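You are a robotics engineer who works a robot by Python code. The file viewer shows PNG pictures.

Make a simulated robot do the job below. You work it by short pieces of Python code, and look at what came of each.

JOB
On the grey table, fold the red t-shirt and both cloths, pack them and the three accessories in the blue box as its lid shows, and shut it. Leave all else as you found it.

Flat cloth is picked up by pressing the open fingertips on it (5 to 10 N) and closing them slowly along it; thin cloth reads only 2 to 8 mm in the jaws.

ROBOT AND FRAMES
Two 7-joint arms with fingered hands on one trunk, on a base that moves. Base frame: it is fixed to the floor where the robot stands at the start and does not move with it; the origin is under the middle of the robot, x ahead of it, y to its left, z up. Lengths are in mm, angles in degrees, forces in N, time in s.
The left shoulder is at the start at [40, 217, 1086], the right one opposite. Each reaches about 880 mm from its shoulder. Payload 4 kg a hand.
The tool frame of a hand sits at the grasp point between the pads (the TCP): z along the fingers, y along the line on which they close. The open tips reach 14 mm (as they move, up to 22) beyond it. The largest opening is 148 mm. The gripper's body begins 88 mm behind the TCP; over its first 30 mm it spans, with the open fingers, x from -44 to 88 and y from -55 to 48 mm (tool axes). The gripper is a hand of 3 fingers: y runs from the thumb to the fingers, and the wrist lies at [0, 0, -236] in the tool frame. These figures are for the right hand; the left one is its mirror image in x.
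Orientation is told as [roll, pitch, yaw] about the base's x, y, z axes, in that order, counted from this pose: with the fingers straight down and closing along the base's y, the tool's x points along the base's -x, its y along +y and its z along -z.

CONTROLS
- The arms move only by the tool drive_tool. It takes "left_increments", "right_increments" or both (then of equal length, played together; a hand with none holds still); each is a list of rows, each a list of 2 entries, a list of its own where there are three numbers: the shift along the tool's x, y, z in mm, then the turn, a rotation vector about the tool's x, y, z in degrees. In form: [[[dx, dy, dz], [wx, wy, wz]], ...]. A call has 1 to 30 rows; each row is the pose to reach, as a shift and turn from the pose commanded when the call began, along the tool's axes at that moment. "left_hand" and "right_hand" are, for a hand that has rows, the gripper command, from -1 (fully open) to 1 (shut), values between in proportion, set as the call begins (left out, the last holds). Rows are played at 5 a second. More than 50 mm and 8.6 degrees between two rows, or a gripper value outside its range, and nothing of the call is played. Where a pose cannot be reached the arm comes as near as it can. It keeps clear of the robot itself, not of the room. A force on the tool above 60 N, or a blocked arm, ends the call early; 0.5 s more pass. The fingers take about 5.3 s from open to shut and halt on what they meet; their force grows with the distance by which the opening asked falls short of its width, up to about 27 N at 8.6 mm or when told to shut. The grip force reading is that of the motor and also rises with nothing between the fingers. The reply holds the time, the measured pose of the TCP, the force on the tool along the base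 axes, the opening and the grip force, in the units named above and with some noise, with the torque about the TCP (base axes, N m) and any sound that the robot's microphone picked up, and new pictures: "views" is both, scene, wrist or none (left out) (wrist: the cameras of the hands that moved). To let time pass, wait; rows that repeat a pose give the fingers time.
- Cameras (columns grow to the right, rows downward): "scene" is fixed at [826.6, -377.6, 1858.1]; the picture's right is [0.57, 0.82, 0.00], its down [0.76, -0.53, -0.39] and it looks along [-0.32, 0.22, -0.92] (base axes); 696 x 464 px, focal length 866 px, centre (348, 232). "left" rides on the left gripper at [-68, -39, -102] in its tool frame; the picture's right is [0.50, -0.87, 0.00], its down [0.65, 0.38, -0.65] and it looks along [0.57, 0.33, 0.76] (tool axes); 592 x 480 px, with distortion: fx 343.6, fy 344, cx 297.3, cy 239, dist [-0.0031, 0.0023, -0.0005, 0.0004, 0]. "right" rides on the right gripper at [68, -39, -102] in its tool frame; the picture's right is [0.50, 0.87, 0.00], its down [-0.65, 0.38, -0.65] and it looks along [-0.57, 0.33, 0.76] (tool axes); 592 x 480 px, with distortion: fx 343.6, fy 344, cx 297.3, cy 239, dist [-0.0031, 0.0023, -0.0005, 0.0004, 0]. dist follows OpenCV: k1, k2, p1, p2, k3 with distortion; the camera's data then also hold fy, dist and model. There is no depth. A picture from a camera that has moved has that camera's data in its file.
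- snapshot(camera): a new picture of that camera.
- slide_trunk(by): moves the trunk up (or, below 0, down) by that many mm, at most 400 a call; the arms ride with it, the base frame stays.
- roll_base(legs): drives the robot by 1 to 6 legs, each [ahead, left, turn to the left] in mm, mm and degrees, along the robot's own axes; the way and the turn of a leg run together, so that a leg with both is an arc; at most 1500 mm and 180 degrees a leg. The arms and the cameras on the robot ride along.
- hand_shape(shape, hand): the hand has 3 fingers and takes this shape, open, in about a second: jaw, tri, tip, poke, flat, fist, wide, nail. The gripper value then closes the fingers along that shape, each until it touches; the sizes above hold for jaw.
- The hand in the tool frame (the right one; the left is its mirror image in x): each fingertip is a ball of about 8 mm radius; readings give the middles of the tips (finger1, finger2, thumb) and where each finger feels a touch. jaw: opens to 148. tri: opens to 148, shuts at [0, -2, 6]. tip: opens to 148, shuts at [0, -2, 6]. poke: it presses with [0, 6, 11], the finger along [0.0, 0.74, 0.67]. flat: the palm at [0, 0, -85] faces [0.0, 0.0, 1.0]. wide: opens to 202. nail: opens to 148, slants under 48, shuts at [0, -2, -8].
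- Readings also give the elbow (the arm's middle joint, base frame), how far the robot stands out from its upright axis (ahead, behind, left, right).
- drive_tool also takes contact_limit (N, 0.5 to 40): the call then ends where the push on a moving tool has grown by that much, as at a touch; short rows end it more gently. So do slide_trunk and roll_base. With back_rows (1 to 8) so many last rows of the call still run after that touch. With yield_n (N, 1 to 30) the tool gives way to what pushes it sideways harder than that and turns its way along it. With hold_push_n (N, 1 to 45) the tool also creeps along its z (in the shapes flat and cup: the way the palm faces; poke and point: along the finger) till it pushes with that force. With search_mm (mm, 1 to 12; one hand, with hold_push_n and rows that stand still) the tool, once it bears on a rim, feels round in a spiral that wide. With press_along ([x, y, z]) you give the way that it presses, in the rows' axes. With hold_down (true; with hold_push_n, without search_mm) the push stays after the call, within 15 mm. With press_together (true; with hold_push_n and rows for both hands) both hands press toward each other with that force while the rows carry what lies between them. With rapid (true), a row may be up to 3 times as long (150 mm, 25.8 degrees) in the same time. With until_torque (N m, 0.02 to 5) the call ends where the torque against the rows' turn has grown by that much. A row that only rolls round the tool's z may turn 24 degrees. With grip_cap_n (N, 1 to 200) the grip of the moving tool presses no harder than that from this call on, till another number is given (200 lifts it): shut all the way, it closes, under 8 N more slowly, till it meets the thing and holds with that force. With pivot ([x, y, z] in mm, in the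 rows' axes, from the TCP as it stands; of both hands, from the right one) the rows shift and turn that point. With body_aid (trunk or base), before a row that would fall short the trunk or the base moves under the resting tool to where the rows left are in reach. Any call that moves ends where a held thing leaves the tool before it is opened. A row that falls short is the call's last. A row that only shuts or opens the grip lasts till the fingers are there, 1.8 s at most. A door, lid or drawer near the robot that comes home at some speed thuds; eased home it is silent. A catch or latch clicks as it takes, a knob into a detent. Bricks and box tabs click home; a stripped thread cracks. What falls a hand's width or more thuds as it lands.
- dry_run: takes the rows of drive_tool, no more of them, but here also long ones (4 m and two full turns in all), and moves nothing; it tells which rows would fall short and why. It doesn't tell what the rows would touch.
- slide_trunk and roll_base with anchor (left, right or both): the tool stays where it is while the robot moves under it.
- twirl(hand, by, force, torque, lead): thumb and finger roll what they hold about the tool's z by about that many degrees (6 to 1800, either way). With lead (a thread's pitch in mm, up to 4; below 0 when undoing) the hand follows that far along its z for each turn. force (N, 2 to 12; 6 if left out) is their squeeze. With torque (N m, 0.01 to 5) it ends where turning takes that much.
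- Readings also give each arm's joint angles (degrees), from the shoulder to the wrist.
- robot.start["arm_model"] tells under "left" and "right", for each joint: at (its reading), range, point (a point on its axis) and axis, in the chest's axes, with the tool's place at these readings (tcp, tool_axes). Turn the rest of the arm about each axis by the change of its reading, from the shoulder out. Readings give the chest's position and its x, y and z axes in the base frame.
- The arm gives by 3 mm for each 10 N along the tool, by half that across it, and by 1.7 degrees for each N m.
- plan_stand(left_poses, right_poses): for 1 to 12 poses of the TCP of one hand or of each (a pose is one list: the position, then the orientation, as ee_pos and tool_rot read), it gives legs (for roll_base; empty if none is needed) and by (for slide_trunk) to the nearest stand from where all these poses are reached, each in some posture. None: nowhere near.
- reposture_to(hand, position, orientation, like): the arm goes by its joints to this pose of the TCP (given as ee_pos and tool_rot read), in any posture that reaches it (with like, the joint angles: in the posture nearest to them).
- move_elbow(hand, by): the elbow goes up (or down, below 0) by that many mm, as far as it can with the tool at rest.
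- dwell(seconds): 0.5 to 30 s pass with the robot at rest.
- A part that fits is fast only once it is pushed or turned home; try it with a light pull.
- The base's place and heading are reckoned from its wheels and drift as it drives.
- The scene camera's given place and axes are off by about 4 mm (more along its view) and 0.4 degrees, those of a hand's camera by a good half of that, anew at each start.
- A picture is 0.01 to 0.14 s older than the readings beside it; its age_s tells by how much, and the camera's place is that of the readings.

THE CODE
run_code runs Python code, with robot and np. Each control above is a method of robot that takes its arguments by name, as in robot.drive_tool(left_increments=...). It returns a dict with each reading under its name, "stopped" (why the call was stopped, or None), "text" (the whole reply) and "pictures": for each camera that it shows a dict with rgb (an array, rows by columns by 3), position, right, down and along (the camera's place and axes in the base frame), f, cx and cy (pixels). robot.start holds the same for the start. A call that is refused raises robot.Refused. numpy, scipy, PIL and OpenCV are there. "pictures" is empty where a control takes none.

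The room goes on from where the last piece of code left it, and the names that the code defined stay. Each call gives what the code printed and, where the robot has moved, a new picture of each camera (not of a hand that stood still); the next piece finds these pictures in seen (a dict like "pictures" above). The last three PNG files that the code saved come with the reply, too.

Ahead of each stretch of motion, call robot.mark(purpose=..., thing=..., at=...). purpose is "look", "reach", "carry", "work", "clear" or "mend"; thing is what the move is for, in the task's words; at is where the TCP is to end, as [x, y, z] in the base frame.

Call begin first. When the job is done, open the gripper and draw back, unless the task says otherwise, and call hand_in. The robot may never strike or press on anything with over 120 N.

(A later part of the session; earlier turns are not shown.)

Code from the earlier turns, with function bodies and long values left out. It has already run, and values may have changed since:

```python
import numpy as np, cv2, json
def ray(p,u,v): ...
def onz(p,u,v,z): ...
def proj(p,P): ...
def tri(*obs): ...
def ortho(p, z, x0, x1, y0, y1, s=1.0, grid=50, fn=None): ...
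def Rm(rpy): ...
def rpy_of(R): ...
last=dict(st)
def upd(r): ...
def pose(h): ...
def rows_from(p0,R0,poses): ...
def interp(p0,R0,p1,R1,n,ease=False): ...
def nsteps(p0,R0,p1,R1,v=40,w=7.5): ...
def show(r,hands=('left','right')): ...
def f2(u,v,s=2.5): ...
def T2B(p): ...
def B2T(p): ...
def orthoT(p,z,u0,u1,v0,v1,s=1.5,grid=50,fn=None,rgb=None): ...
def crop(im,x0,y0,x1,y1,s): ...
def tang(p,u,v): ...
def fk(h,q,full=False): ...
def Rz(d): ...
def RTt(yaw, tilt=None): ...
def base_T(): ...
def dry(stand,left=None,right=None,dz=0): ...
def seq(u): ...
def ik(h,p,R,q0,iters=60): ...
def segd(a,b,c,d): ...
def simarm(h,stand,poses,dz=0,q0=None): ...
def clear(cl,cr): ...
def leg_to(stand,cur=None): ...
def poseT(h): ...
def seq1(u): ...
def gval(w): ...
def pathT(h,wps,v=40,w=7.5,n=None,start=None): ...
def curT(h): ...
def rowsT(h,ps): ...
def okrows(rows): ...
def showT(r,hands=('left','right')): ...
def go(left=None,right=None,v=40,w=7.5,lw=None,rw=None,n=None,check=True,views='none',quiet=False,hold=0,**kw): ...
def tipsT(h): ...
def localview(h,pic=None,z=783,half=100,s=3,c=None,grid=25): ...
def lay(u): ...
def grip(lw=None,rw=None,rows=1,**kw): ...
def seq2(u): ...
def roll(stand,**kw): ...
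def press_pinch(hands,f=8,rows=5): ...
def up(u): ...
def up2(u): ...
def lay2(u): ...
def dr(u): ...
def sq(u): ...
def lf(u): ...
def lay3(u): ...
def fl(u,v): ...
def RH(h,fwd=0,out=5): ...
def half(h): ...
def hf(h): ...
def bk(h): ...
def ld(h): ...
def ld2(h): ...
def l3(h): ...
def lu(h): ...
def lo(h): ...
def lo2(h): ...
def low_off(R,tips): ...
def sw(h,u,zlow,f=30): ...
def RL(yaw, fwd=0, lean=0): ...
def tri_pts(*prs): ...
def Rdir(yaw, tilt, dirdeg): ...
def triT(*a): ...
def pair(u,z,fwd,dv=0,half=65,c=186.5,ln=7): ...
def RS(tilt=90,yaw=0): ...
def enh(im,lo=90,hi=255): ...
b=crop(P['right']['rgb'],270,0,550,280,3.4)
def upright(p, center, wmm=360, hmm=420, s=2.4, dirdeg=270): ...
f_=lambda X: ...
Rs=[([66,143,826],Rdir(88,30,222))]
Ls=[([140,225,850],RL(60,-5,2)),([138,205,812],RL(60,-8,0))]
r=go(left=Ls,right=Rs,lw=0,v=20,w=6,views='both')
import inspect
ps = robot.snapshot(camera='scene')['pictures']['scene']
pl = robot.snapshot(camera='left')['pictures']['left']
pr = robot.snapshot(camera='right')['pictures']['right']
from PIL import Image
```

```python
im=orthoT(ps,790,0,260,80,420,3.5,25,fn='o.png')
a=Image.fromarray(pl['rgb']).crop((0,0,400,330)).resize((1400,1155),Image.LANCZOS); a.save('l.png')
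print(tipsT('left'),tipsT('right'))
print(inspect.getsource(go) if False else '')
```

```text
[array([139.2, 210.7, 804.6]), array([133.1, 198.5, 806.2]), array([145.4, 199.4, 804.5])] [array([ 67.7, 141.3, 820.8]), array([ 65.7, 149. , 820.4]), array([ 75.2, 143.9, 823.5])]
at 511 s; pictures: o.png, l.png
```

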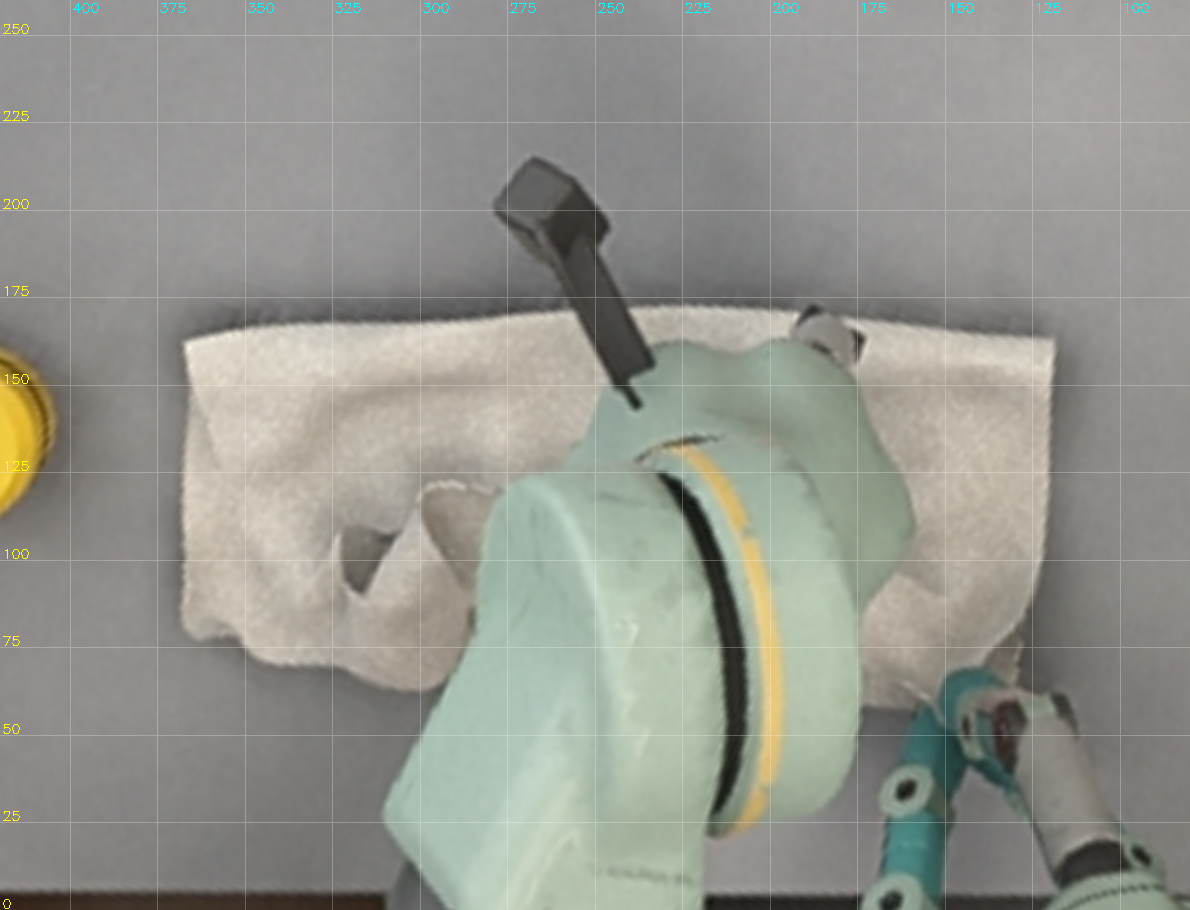

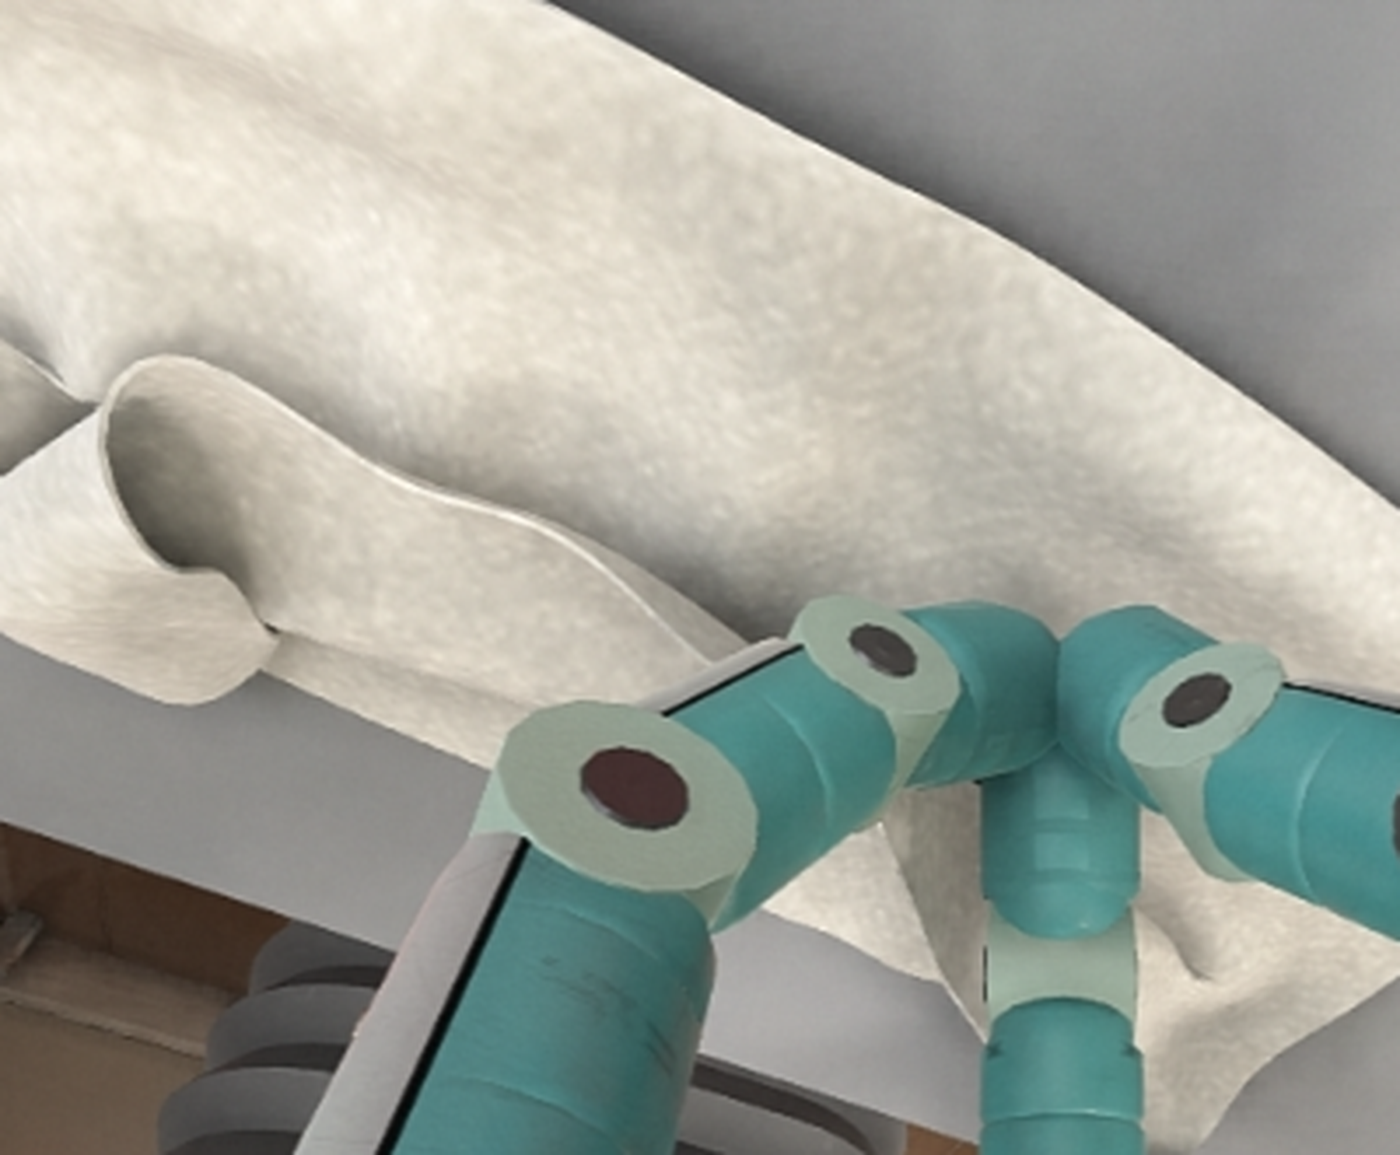

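```python
robot.mark(purpose='mend', thing='white cloth', at=T2B([72,290,803]).tolist())
Rl=RL(60,-8,0)
r=go(left=[([122,198,803],Rl),([88,245,803],Rl),([76,272,803],Rl)],v=14,views='both')
ps=r['pictures']['scene']; 
im=orthoT(ps,790,0,260,80,420,3.5,25,fn='o.png')
```

```text
t 513.3 stopped: None
  left [ 75.4 271.2 803.5] [ 6.7  3.9 60. ] F [ 0.7 -1.8 -1.2] w 0.0 g 26.8 q [ 100.   11. -122.   70.  -87.   84.   -5.] elb [ -80.  458. 1142.]
at 513 s; pictures: scene, left, o.png
```

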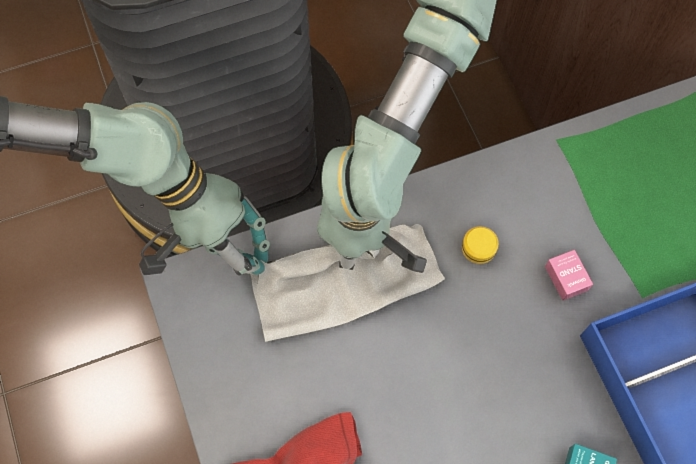

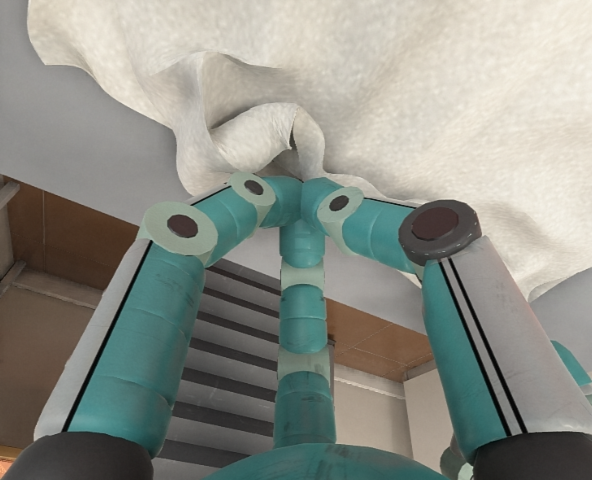

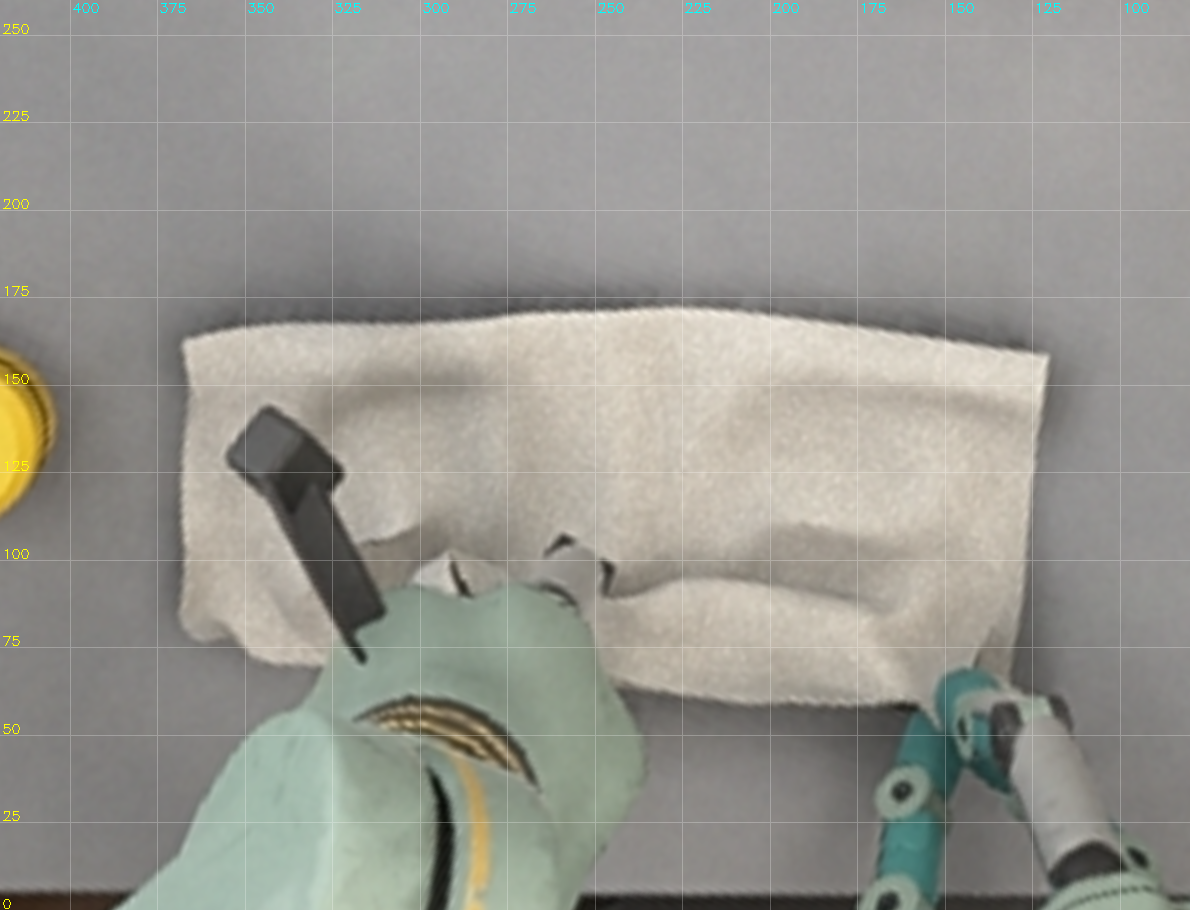

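```python
pl=r['pictures']['left']
pr = robot.snapshot(camera='right')['pictures']['right']
Image.fromarray(pr['rgb']).crop((100,0,420,330)).resize((1280,1320),Image.LANCZOS).save('r.png')
Image.fromarray(pl['rgb']).crop((0,0,592,330)).resize((1480,825),Image.LANCZOS).save('l.png')
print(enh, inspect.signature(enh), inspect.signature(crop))
```

```text
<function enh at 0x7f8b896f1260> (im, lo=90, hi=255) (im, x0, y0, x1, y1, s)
at 513 s; pictures: r.png, l.png
```

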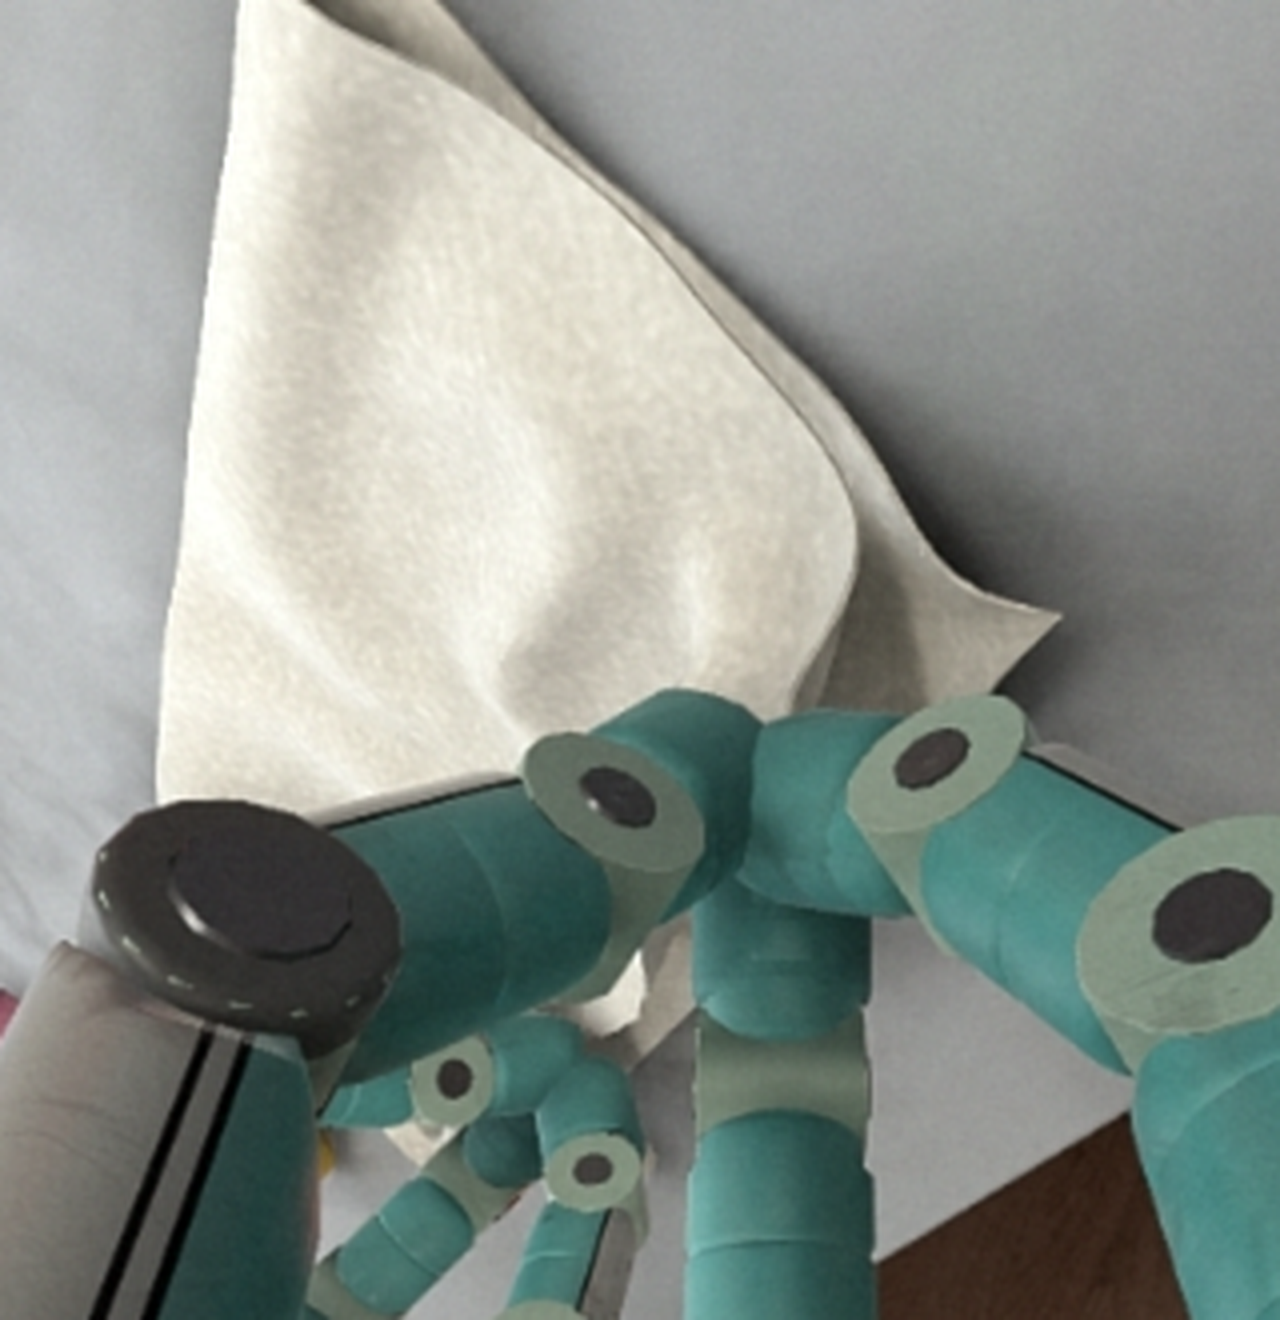

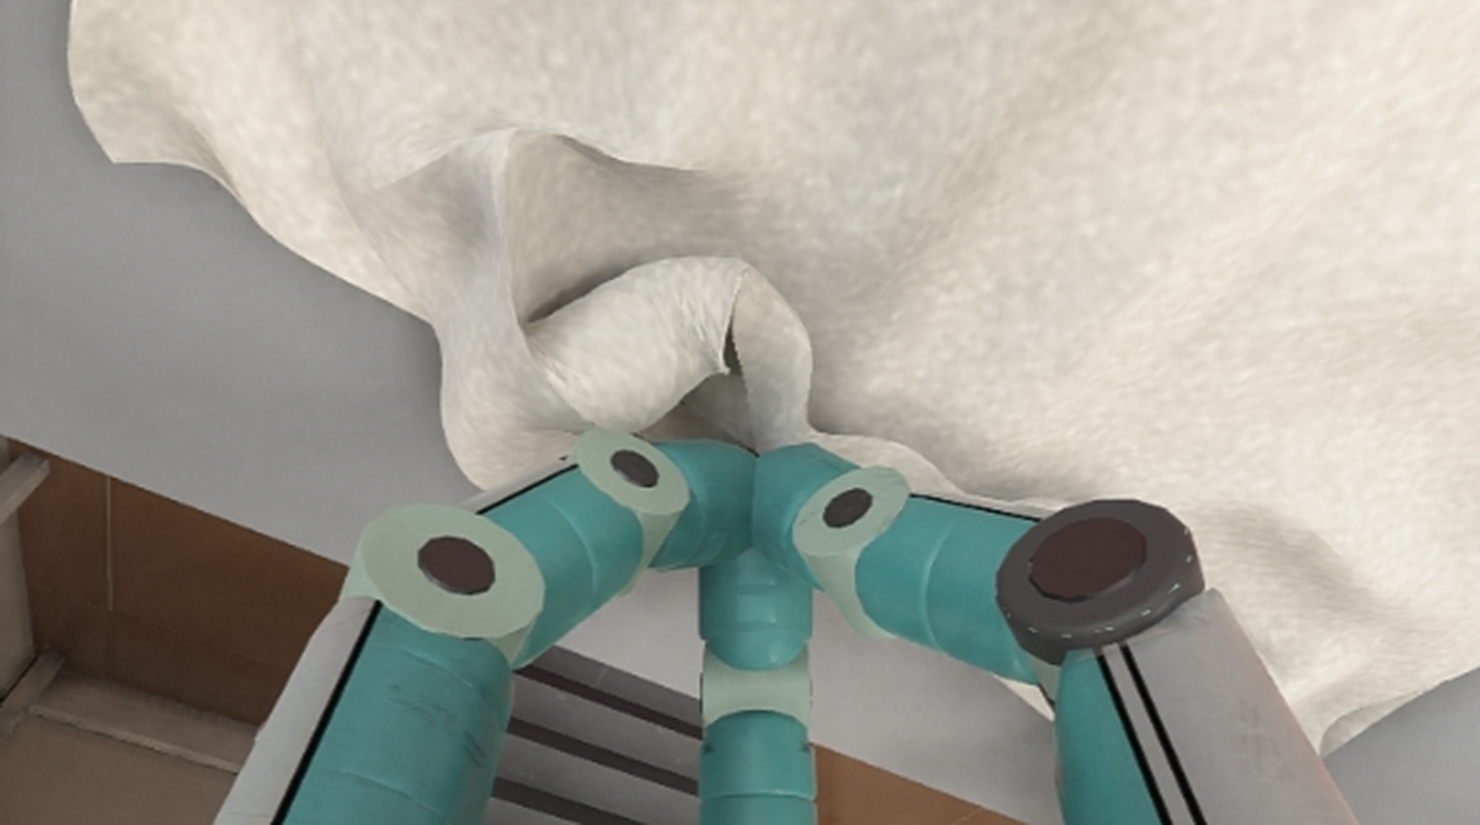

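```python
robot.mark(purpose='mend', thing='white cloth', at=T2B([75,385,850]).tolist())
r=go(left=[([66,315,801],Rl),([58,360,803],Rl),([62,385,825],Rl),([75,390,860],Rl)],v=18,views='both')
ps=r['pictures']['scene']; pl=r['pictures']['left']
im=orthoT(ps,790,0,260,80,420,3.5,25,fn='o.png')
```

```text
t 516.0 stopped: None
  left [ 74.9 389.9 860.3] [ 6.8  3.9 60. ] F [ 0.2 -1.2 -1.4] w 0.5 g 2.9 q [ 108.   25. -124.   78.  -88.   89.  -16.] elb [-112.  548. 1185.]
at 516 s; pictures: scene, left, o.png
```

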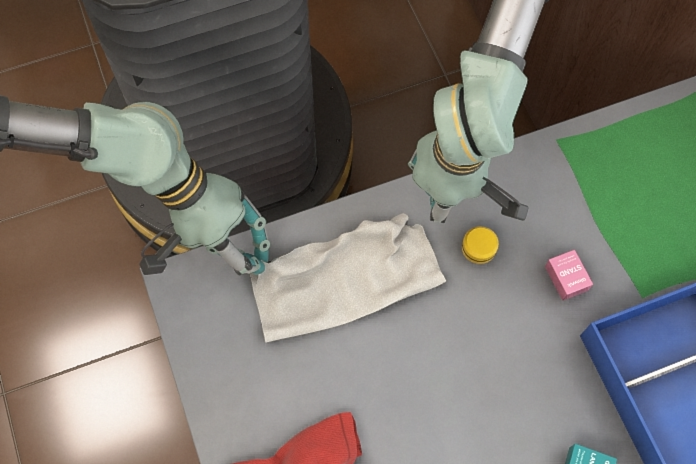

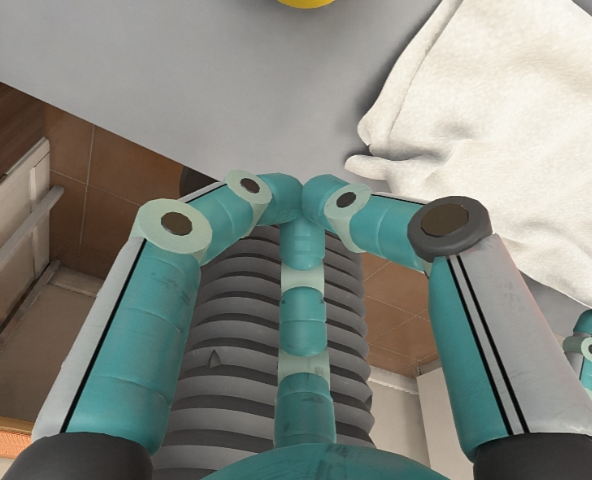

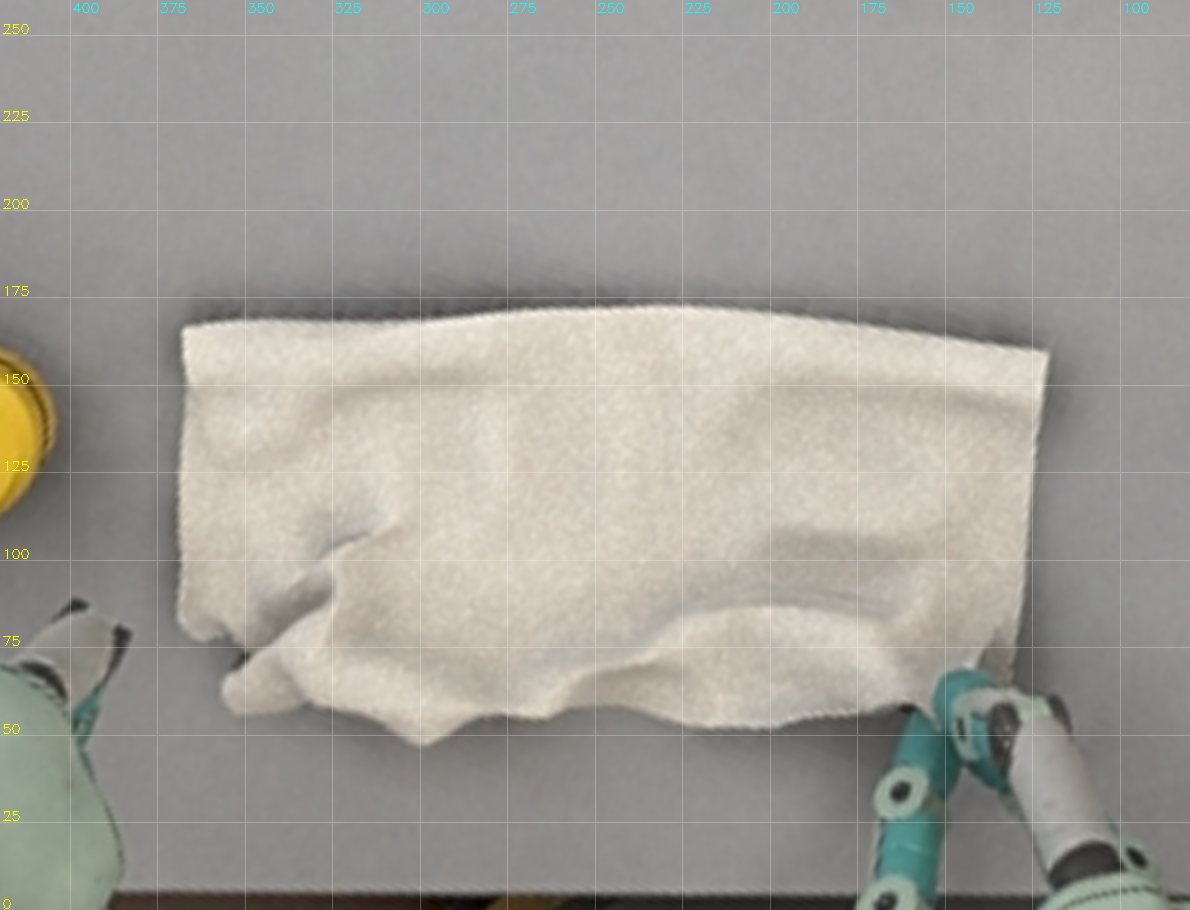

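```python
a=Image.fromarray(pl['rgb']).crop((300,0,592,330)).resize((1168,1320),Image.LANCZOS)
enh(a,120,255).save('l.png')
b=Image.fromarray(ps['rgb']).crop((240,200,460,350)).resize((1320,900),Image.LANCZOS)
enh(b,100,255).save('s.png')
```

```text
Traceback (most recent call last):
  File "code183", line 3, in <module>
    enh(a,120,255).save('l.png')
    ~~~^^^^^^^^^^^
  File "code113", line 2, in enh
    return np.clip((im.astype(float)-lo)/(hi-lo),0,1).__pow__(1.6).__mul__(255).astype(np.uint8)
                    ^^^^^^^^^
AttributeError: 'Image' object has no attribute 'astype'
at 516 s; pictures: none, as the robot has not moved
```

```python
def zoom(pic,box,s,fn,lo=100,hi=255):
    a=np.array(Image.fromarray(pic['rgb']).crop(box).resize((int((box[2]-box[0])*s),int((box[3]-box[1])*s)),Image.LANCZOS))
    if lo is not None: a=enh(a,lo,hi)
    Image.fromarray(a).save(fn)
zoom(pl,(300,0,592,330),4,'l.png',120)
zoom(ps,(240,200,460,350),6,'s.png',100)
```

```text
at 516 s; pictures: l.png, s.png
```

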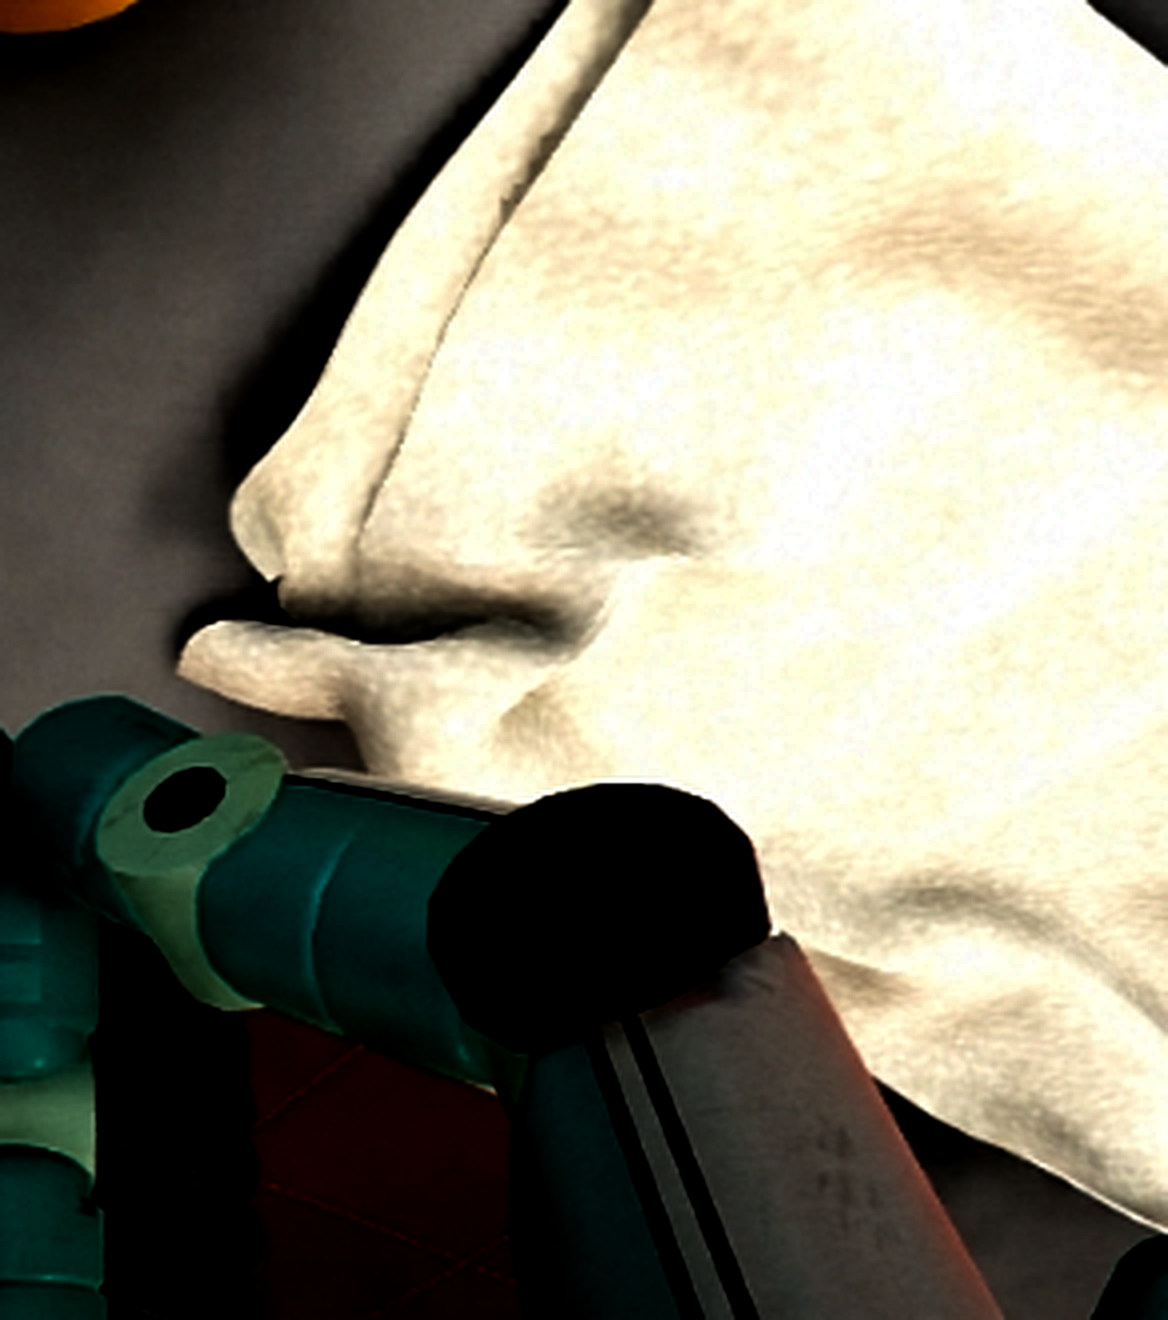

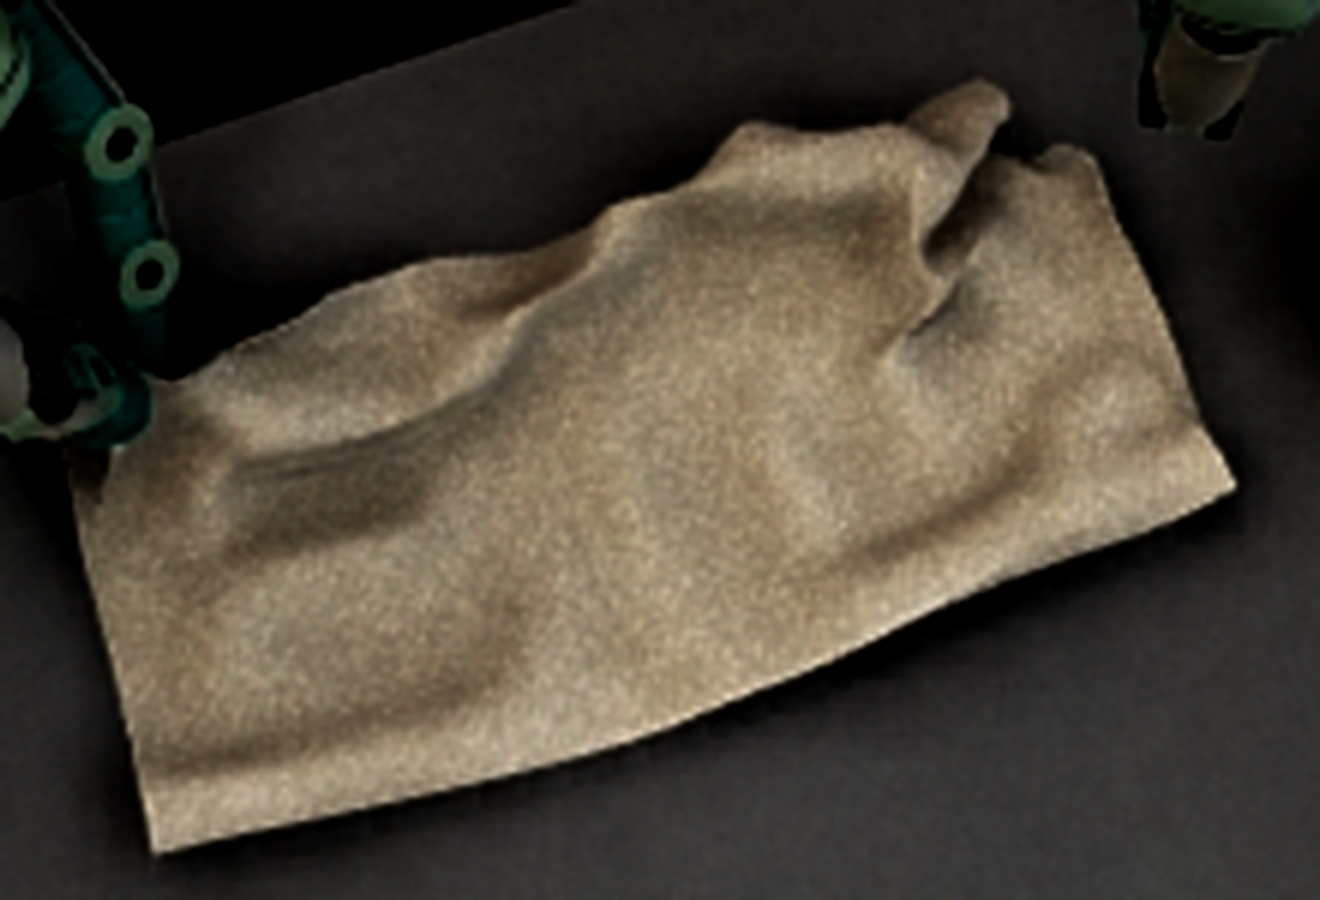

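```python
print(base_T())
import dis
def tryd(stand=None,left=None,right=None,dz=0):
    try:
        out=dry(stand,left=left,right=right,dz=dz)
        return out
    except Exception as e:
        return 'EXC '+str(e)[:300]
L0=[([130,300,850],Rdir(80,5,90)),([160,248,830],Rdir(90,5,90)),([160,248,800],Rdir(90,5,90))]
R0=[([62,141,806],Rdir(88,20,222)),([62,141,835],Rdir(88,20,222)),([66,170,835],Rdir(60,15,235))]
print(tryd(left=L0,right=R0))
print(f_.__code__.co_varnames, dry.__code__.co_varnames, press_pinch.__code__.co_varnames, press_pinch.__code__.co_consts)
```

```text
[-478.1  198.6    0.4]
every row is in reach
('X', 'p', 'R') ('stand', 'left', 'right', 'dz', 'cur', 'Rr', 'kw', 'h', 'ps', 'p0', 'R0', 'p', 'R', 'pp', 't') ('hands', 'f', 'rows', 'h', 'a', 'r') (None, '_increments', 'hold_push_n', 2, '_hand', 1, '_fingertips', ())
at 516 s; pictures: scene
```

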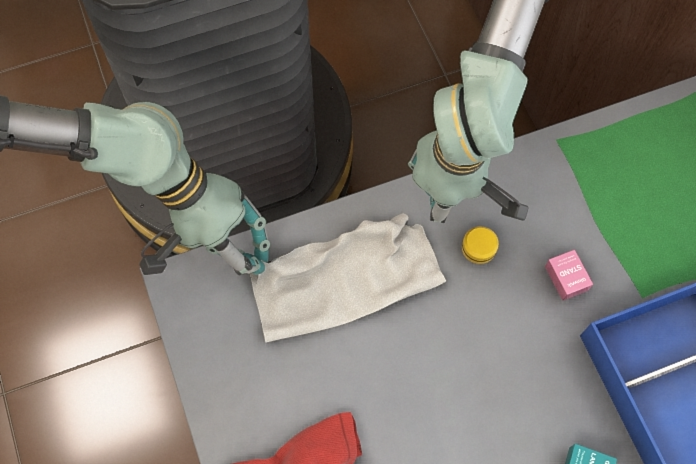

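```python
def pair(c,ang,d,z,yl,yr,tl,tr,dl,dr):
    # c centre (u,v); ang: direction from right hand to left hand (deg)
    e=np.array([np.cos(np.radians(ang)),np.sin(np.radians(ang))])
    pl_=list(np.array(c)+e*d/2)+[z]; pr_=list(np.array(c)-e*d/2)+[z]
    return (pl_,Rdir(yl,tl,dl)),(pr_,Rdir(yr,tr,dr))
for yl0 in (90,-30):
  for (tl,tr) in ((30,8),(35,8),(25,12),(18,18)):
    L=[([160,248,830],Rdir(yl0,5,90)),([160,248,810],Rdir(yl0,tl,85)),([160,248,810],Rdir(yl0,tl,85)),([160,248,810],Rdir(yl0,tl,85))]
    R=[([62,141,835],Rdir(88,20,222)),([66,170,835],Rdir(60,15,235)),([80,248,830],Rdir(30,tr,225)),([80,248,797],Rdir(30,tr,225))]
    print(yl0,tl,tr,str(tryd(left=L,right=R))[:260])
```

```text
90 30 8 every row is in reach
90 35 8 every row is in reach
90 25 12 every row is in reach
90 18 18 every row is in reach
-30 30 8 every row is in reach
-30 35 8 every row is in reach
-30 25 12 every row is in reach
-30 18 18 every row is in reach
at 516 s; pictures: scene
```

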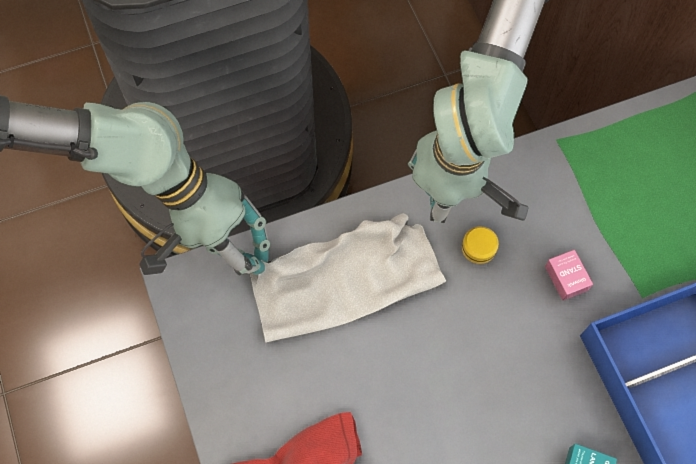

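```python
for yl0 in (90,-30):
  for (tl,tr,dl,dr) in ((3,3,85,225),(10,10,60,225),(13,13,60,225),(13,13,85,215),(15,15,70,225)):
    L=[([160,248,830],Rdir(yl0,5,90)),([160,248,810],Rdir(yl0,tl,dl)),([160,248,810],Rdir(yl0,tl,dl)),([160,248,797],Rdir(yl0,tl,dl))]
    R=[([62,141,835],Rdir(88,20,222)),([66,170,835],Rdir(60,15,235)),([80,248,830],Rdir(30,tr,dr)),([80,248,797],Rdir(30,tr,dr))]
    print(yl0,tl,tr,dl,dr,str(tryd(left=L,right=R))[:300])
```

```text
90 3 3 85 225 left hand would fall short: row 4 (row 4: the arm would meet the other arm; short by 7.0 mm and 0.0 degrees; another posture of the arm reaches the last pose; with body_aid the robot looks for a place from which the rows are in reach) | right hand would fall short: row 3, 4 (row 3: the arm would mee
90 10 10 60 225 every row is in reach
90 13 13 60 225 every row is in reach
90 13 13 85 215 every row is in reach
90 15 15 70 225 every row is in reach
-30 3 3 85 225 left hand would fall short: row 4 (row 4: the arm would meet the other arm; short by 7.0 mm and 0.0 degrees; another posture of the arm reaches the last pose; with body_aid the robot looks for a place from which the rows are in reach) | right hand would fall short: row 3, 4 (row 3: the arm would mee
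-30 10 10 60 225 every row is in reach
-30 13 13 60 225 every row is in reach
-30 13 13 85 215 every row is in reach
-30 15 15 70 225 every row is in reach
at 516 s; pictures: scene
```

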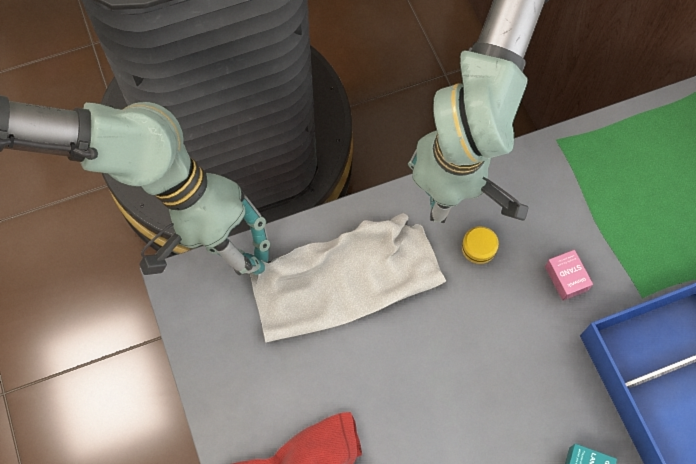

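```python
RLp=Rdir(90,11,62); RRp=Rdir(30,11,222)
# full path check
def pathpair():
    Ls=[];Rs=[]
    for (c,ang,z) in (((120,248),0,880),((112,248),15,950),((50,248),55,955),((-35,248),90,930),((-40,248),90,850),((20,248),90,835),((150,248),90,825),((158,248),90,808)):
        l,r_=pair(c,ang,84,z,90+ang,30+ang,12,12,62+ang*0.3,222+ang*0.55)
        Ls.append(l);Rs.append(r_)
    return Ls,Rs
Ls,Rs=pathpair()
L=[([160,248,830],Rdir(90,5,90)),([160,248,810],RLp),([160,248,810],RLp),([160,248,797],RLp)]
R=[([62,141,835],Rdir(88,20,222)),([66,170,835],Rdir(60,15,235)),([80,248,830],RRp),([80,248,797],RRp)]
print(tryd(left=L+Ls,right=R+Rs))
robot.mark(purpose='clear', thing='white cloth', at=T2B([62,141,806]).tolist())
r=go(left=[([120,320,860],Rdir(78,9,100))],right=[([61,140,806],Rdir(88,20,222))],lw=32,v=25)
r=go(left=[([150,270,840],Rdir(88,10,70))],right=[([61,140,807],Rdir(88,20,222))],rw=36,v=12,hold=3,views='both')
```

```text
every row is in reach
t 517.4 stopped: None
  left [119.9 319.7 860.2] [-3.4  8.2 77.9] F [-0.3 -0.1 -0.7] w 31.6 g 0.1 q [ 104.   22. -117.   74.  -87.   78.   10.] elb [-100.  529. 1167.]
  right [ 60.  140.5 806.7] [-14.9 -13.8  89.7] F [ 0.8 -0.1 -2.7] w 0.0 g 26.8 q [ 107.   22. -127.  104. -110.   48.   75.] elb [-100. -133. 1177.]
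t 520.3 stopped: None
  left [149.4 269.8 840.4] [ 3.2  9.4 88.3] F [-0.4 -0.8 -1.5] w 31.1 g 0.0 q [  98.    9. -117.   51.  -82.   87.    7.] elb [ -78.  448. 1133.]
  right [ 60.4 140.4 807.3] [-14.9 -13.8  89.7] F [ 0.7  0.3 -2.6] w 37.0 g 0.1 q [ 107.   22. -127.  104. -109.   48.   75.] elb [-100. -133. 1178.]
at 520 s; pictures: scene, right, left
```

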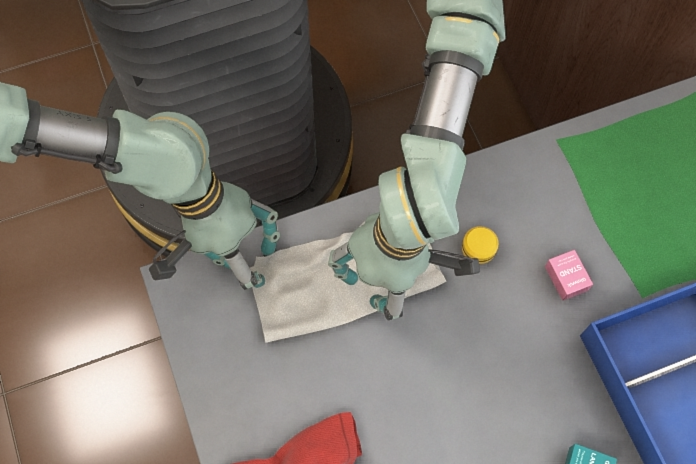

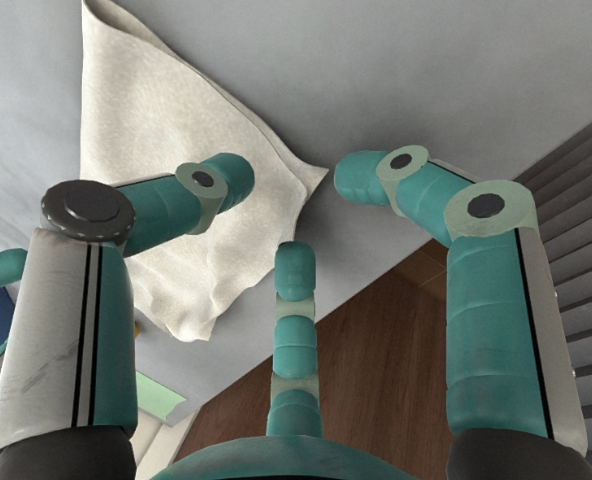

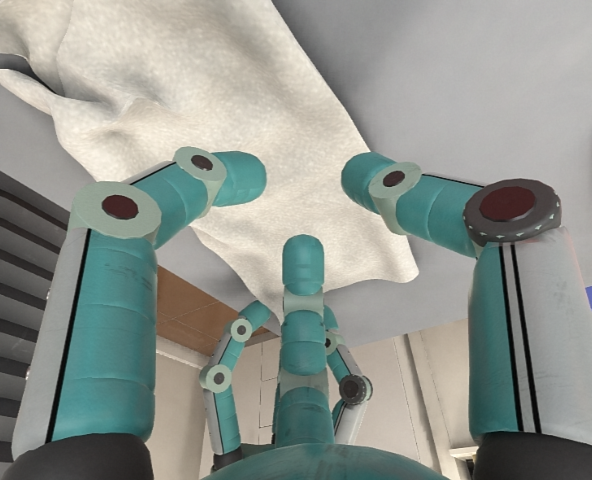

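```python
robot.mark(purpose='reach', thing='white cloth', at=T2B([82,248,802]).tolist())
r=go(left=[([158,255,835],RLp),([162,248,830],RLp),([162,248,822],RLp)],right=[([61,142,830],Rdir(84,19,222)),([68,195,835],Rdir(55,14,222)),([78,248,822],RRp)],v=30,views='both')
ps=r['pictures']['scene']; pl=r['pictures']['left']; pr=r['pictures']['right']
print(tipsT('left'),tipsT('right'))
a=localview('left',pl,z=790,half=130,s=3.5,c=(120,248)); b=localview('right',pr,z=790,half=130,s=3.5,c=(120,248))
print(type(a))
```

```text
t 523.6 stopped: None
  left [162.4 248.3 822.5] [ 5.1  9.9 90.5] F [ 0.5 -1.  -1.2] w 31.1 g 0.0 q [  94.    2. -118.   36.  -81.   92.    0.] elb [ -75.  402. 1105.]
  right [ 77.2 247.5 822.9] [  2.6 -10.9  29.7] F [ 0.2 -0.  -2.4] w 37.0 g 0.0 q [ 104.    4. -120.   81.  -94.   64.  115.] elb [ -78.  -14. 1166.]
[array([149.1, 267.5, 813.4]), array([149.8, 227.1, 821.2]), array([185.4, 247.2, 814.5])] [array([ 52.4, 248. , 813.3]), array([ 91.3, 270.9, 822.9]), array([ 91.9, 226.1, 815.4])]
<class 'numpy.ndarray'>
at 524 s; pictures: scene, right, left
```

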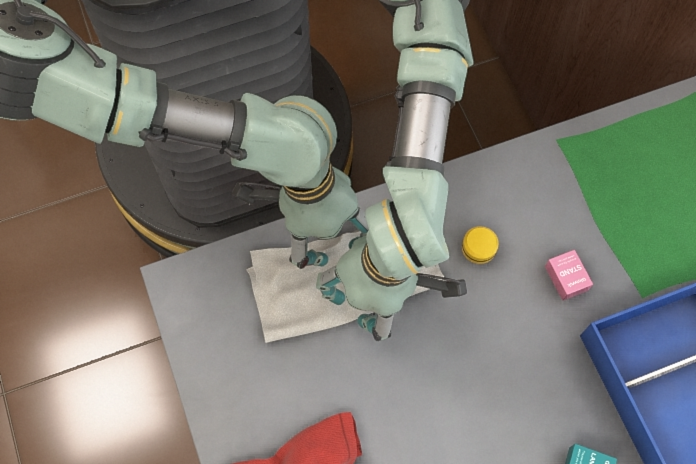

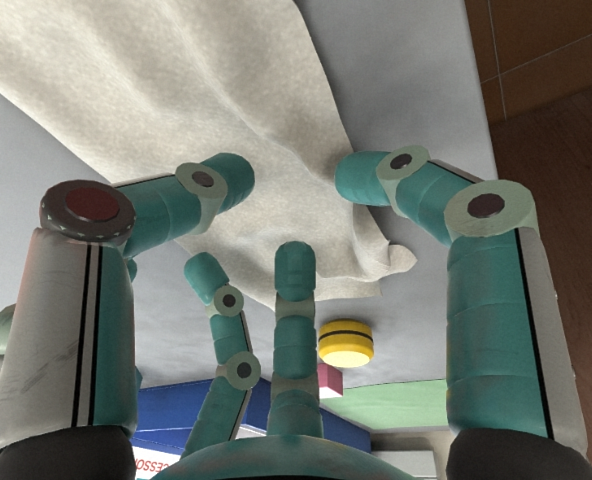

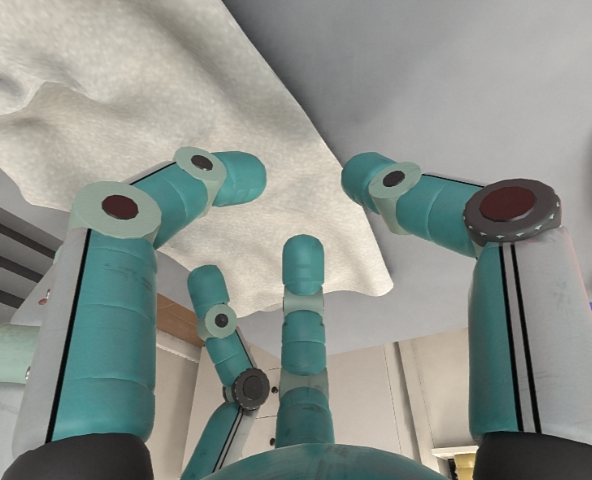

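```python
Image.fromarray(np.hstack([a,b])).save('o.png')
```

```text
at 524 s; pictures: o.png
```

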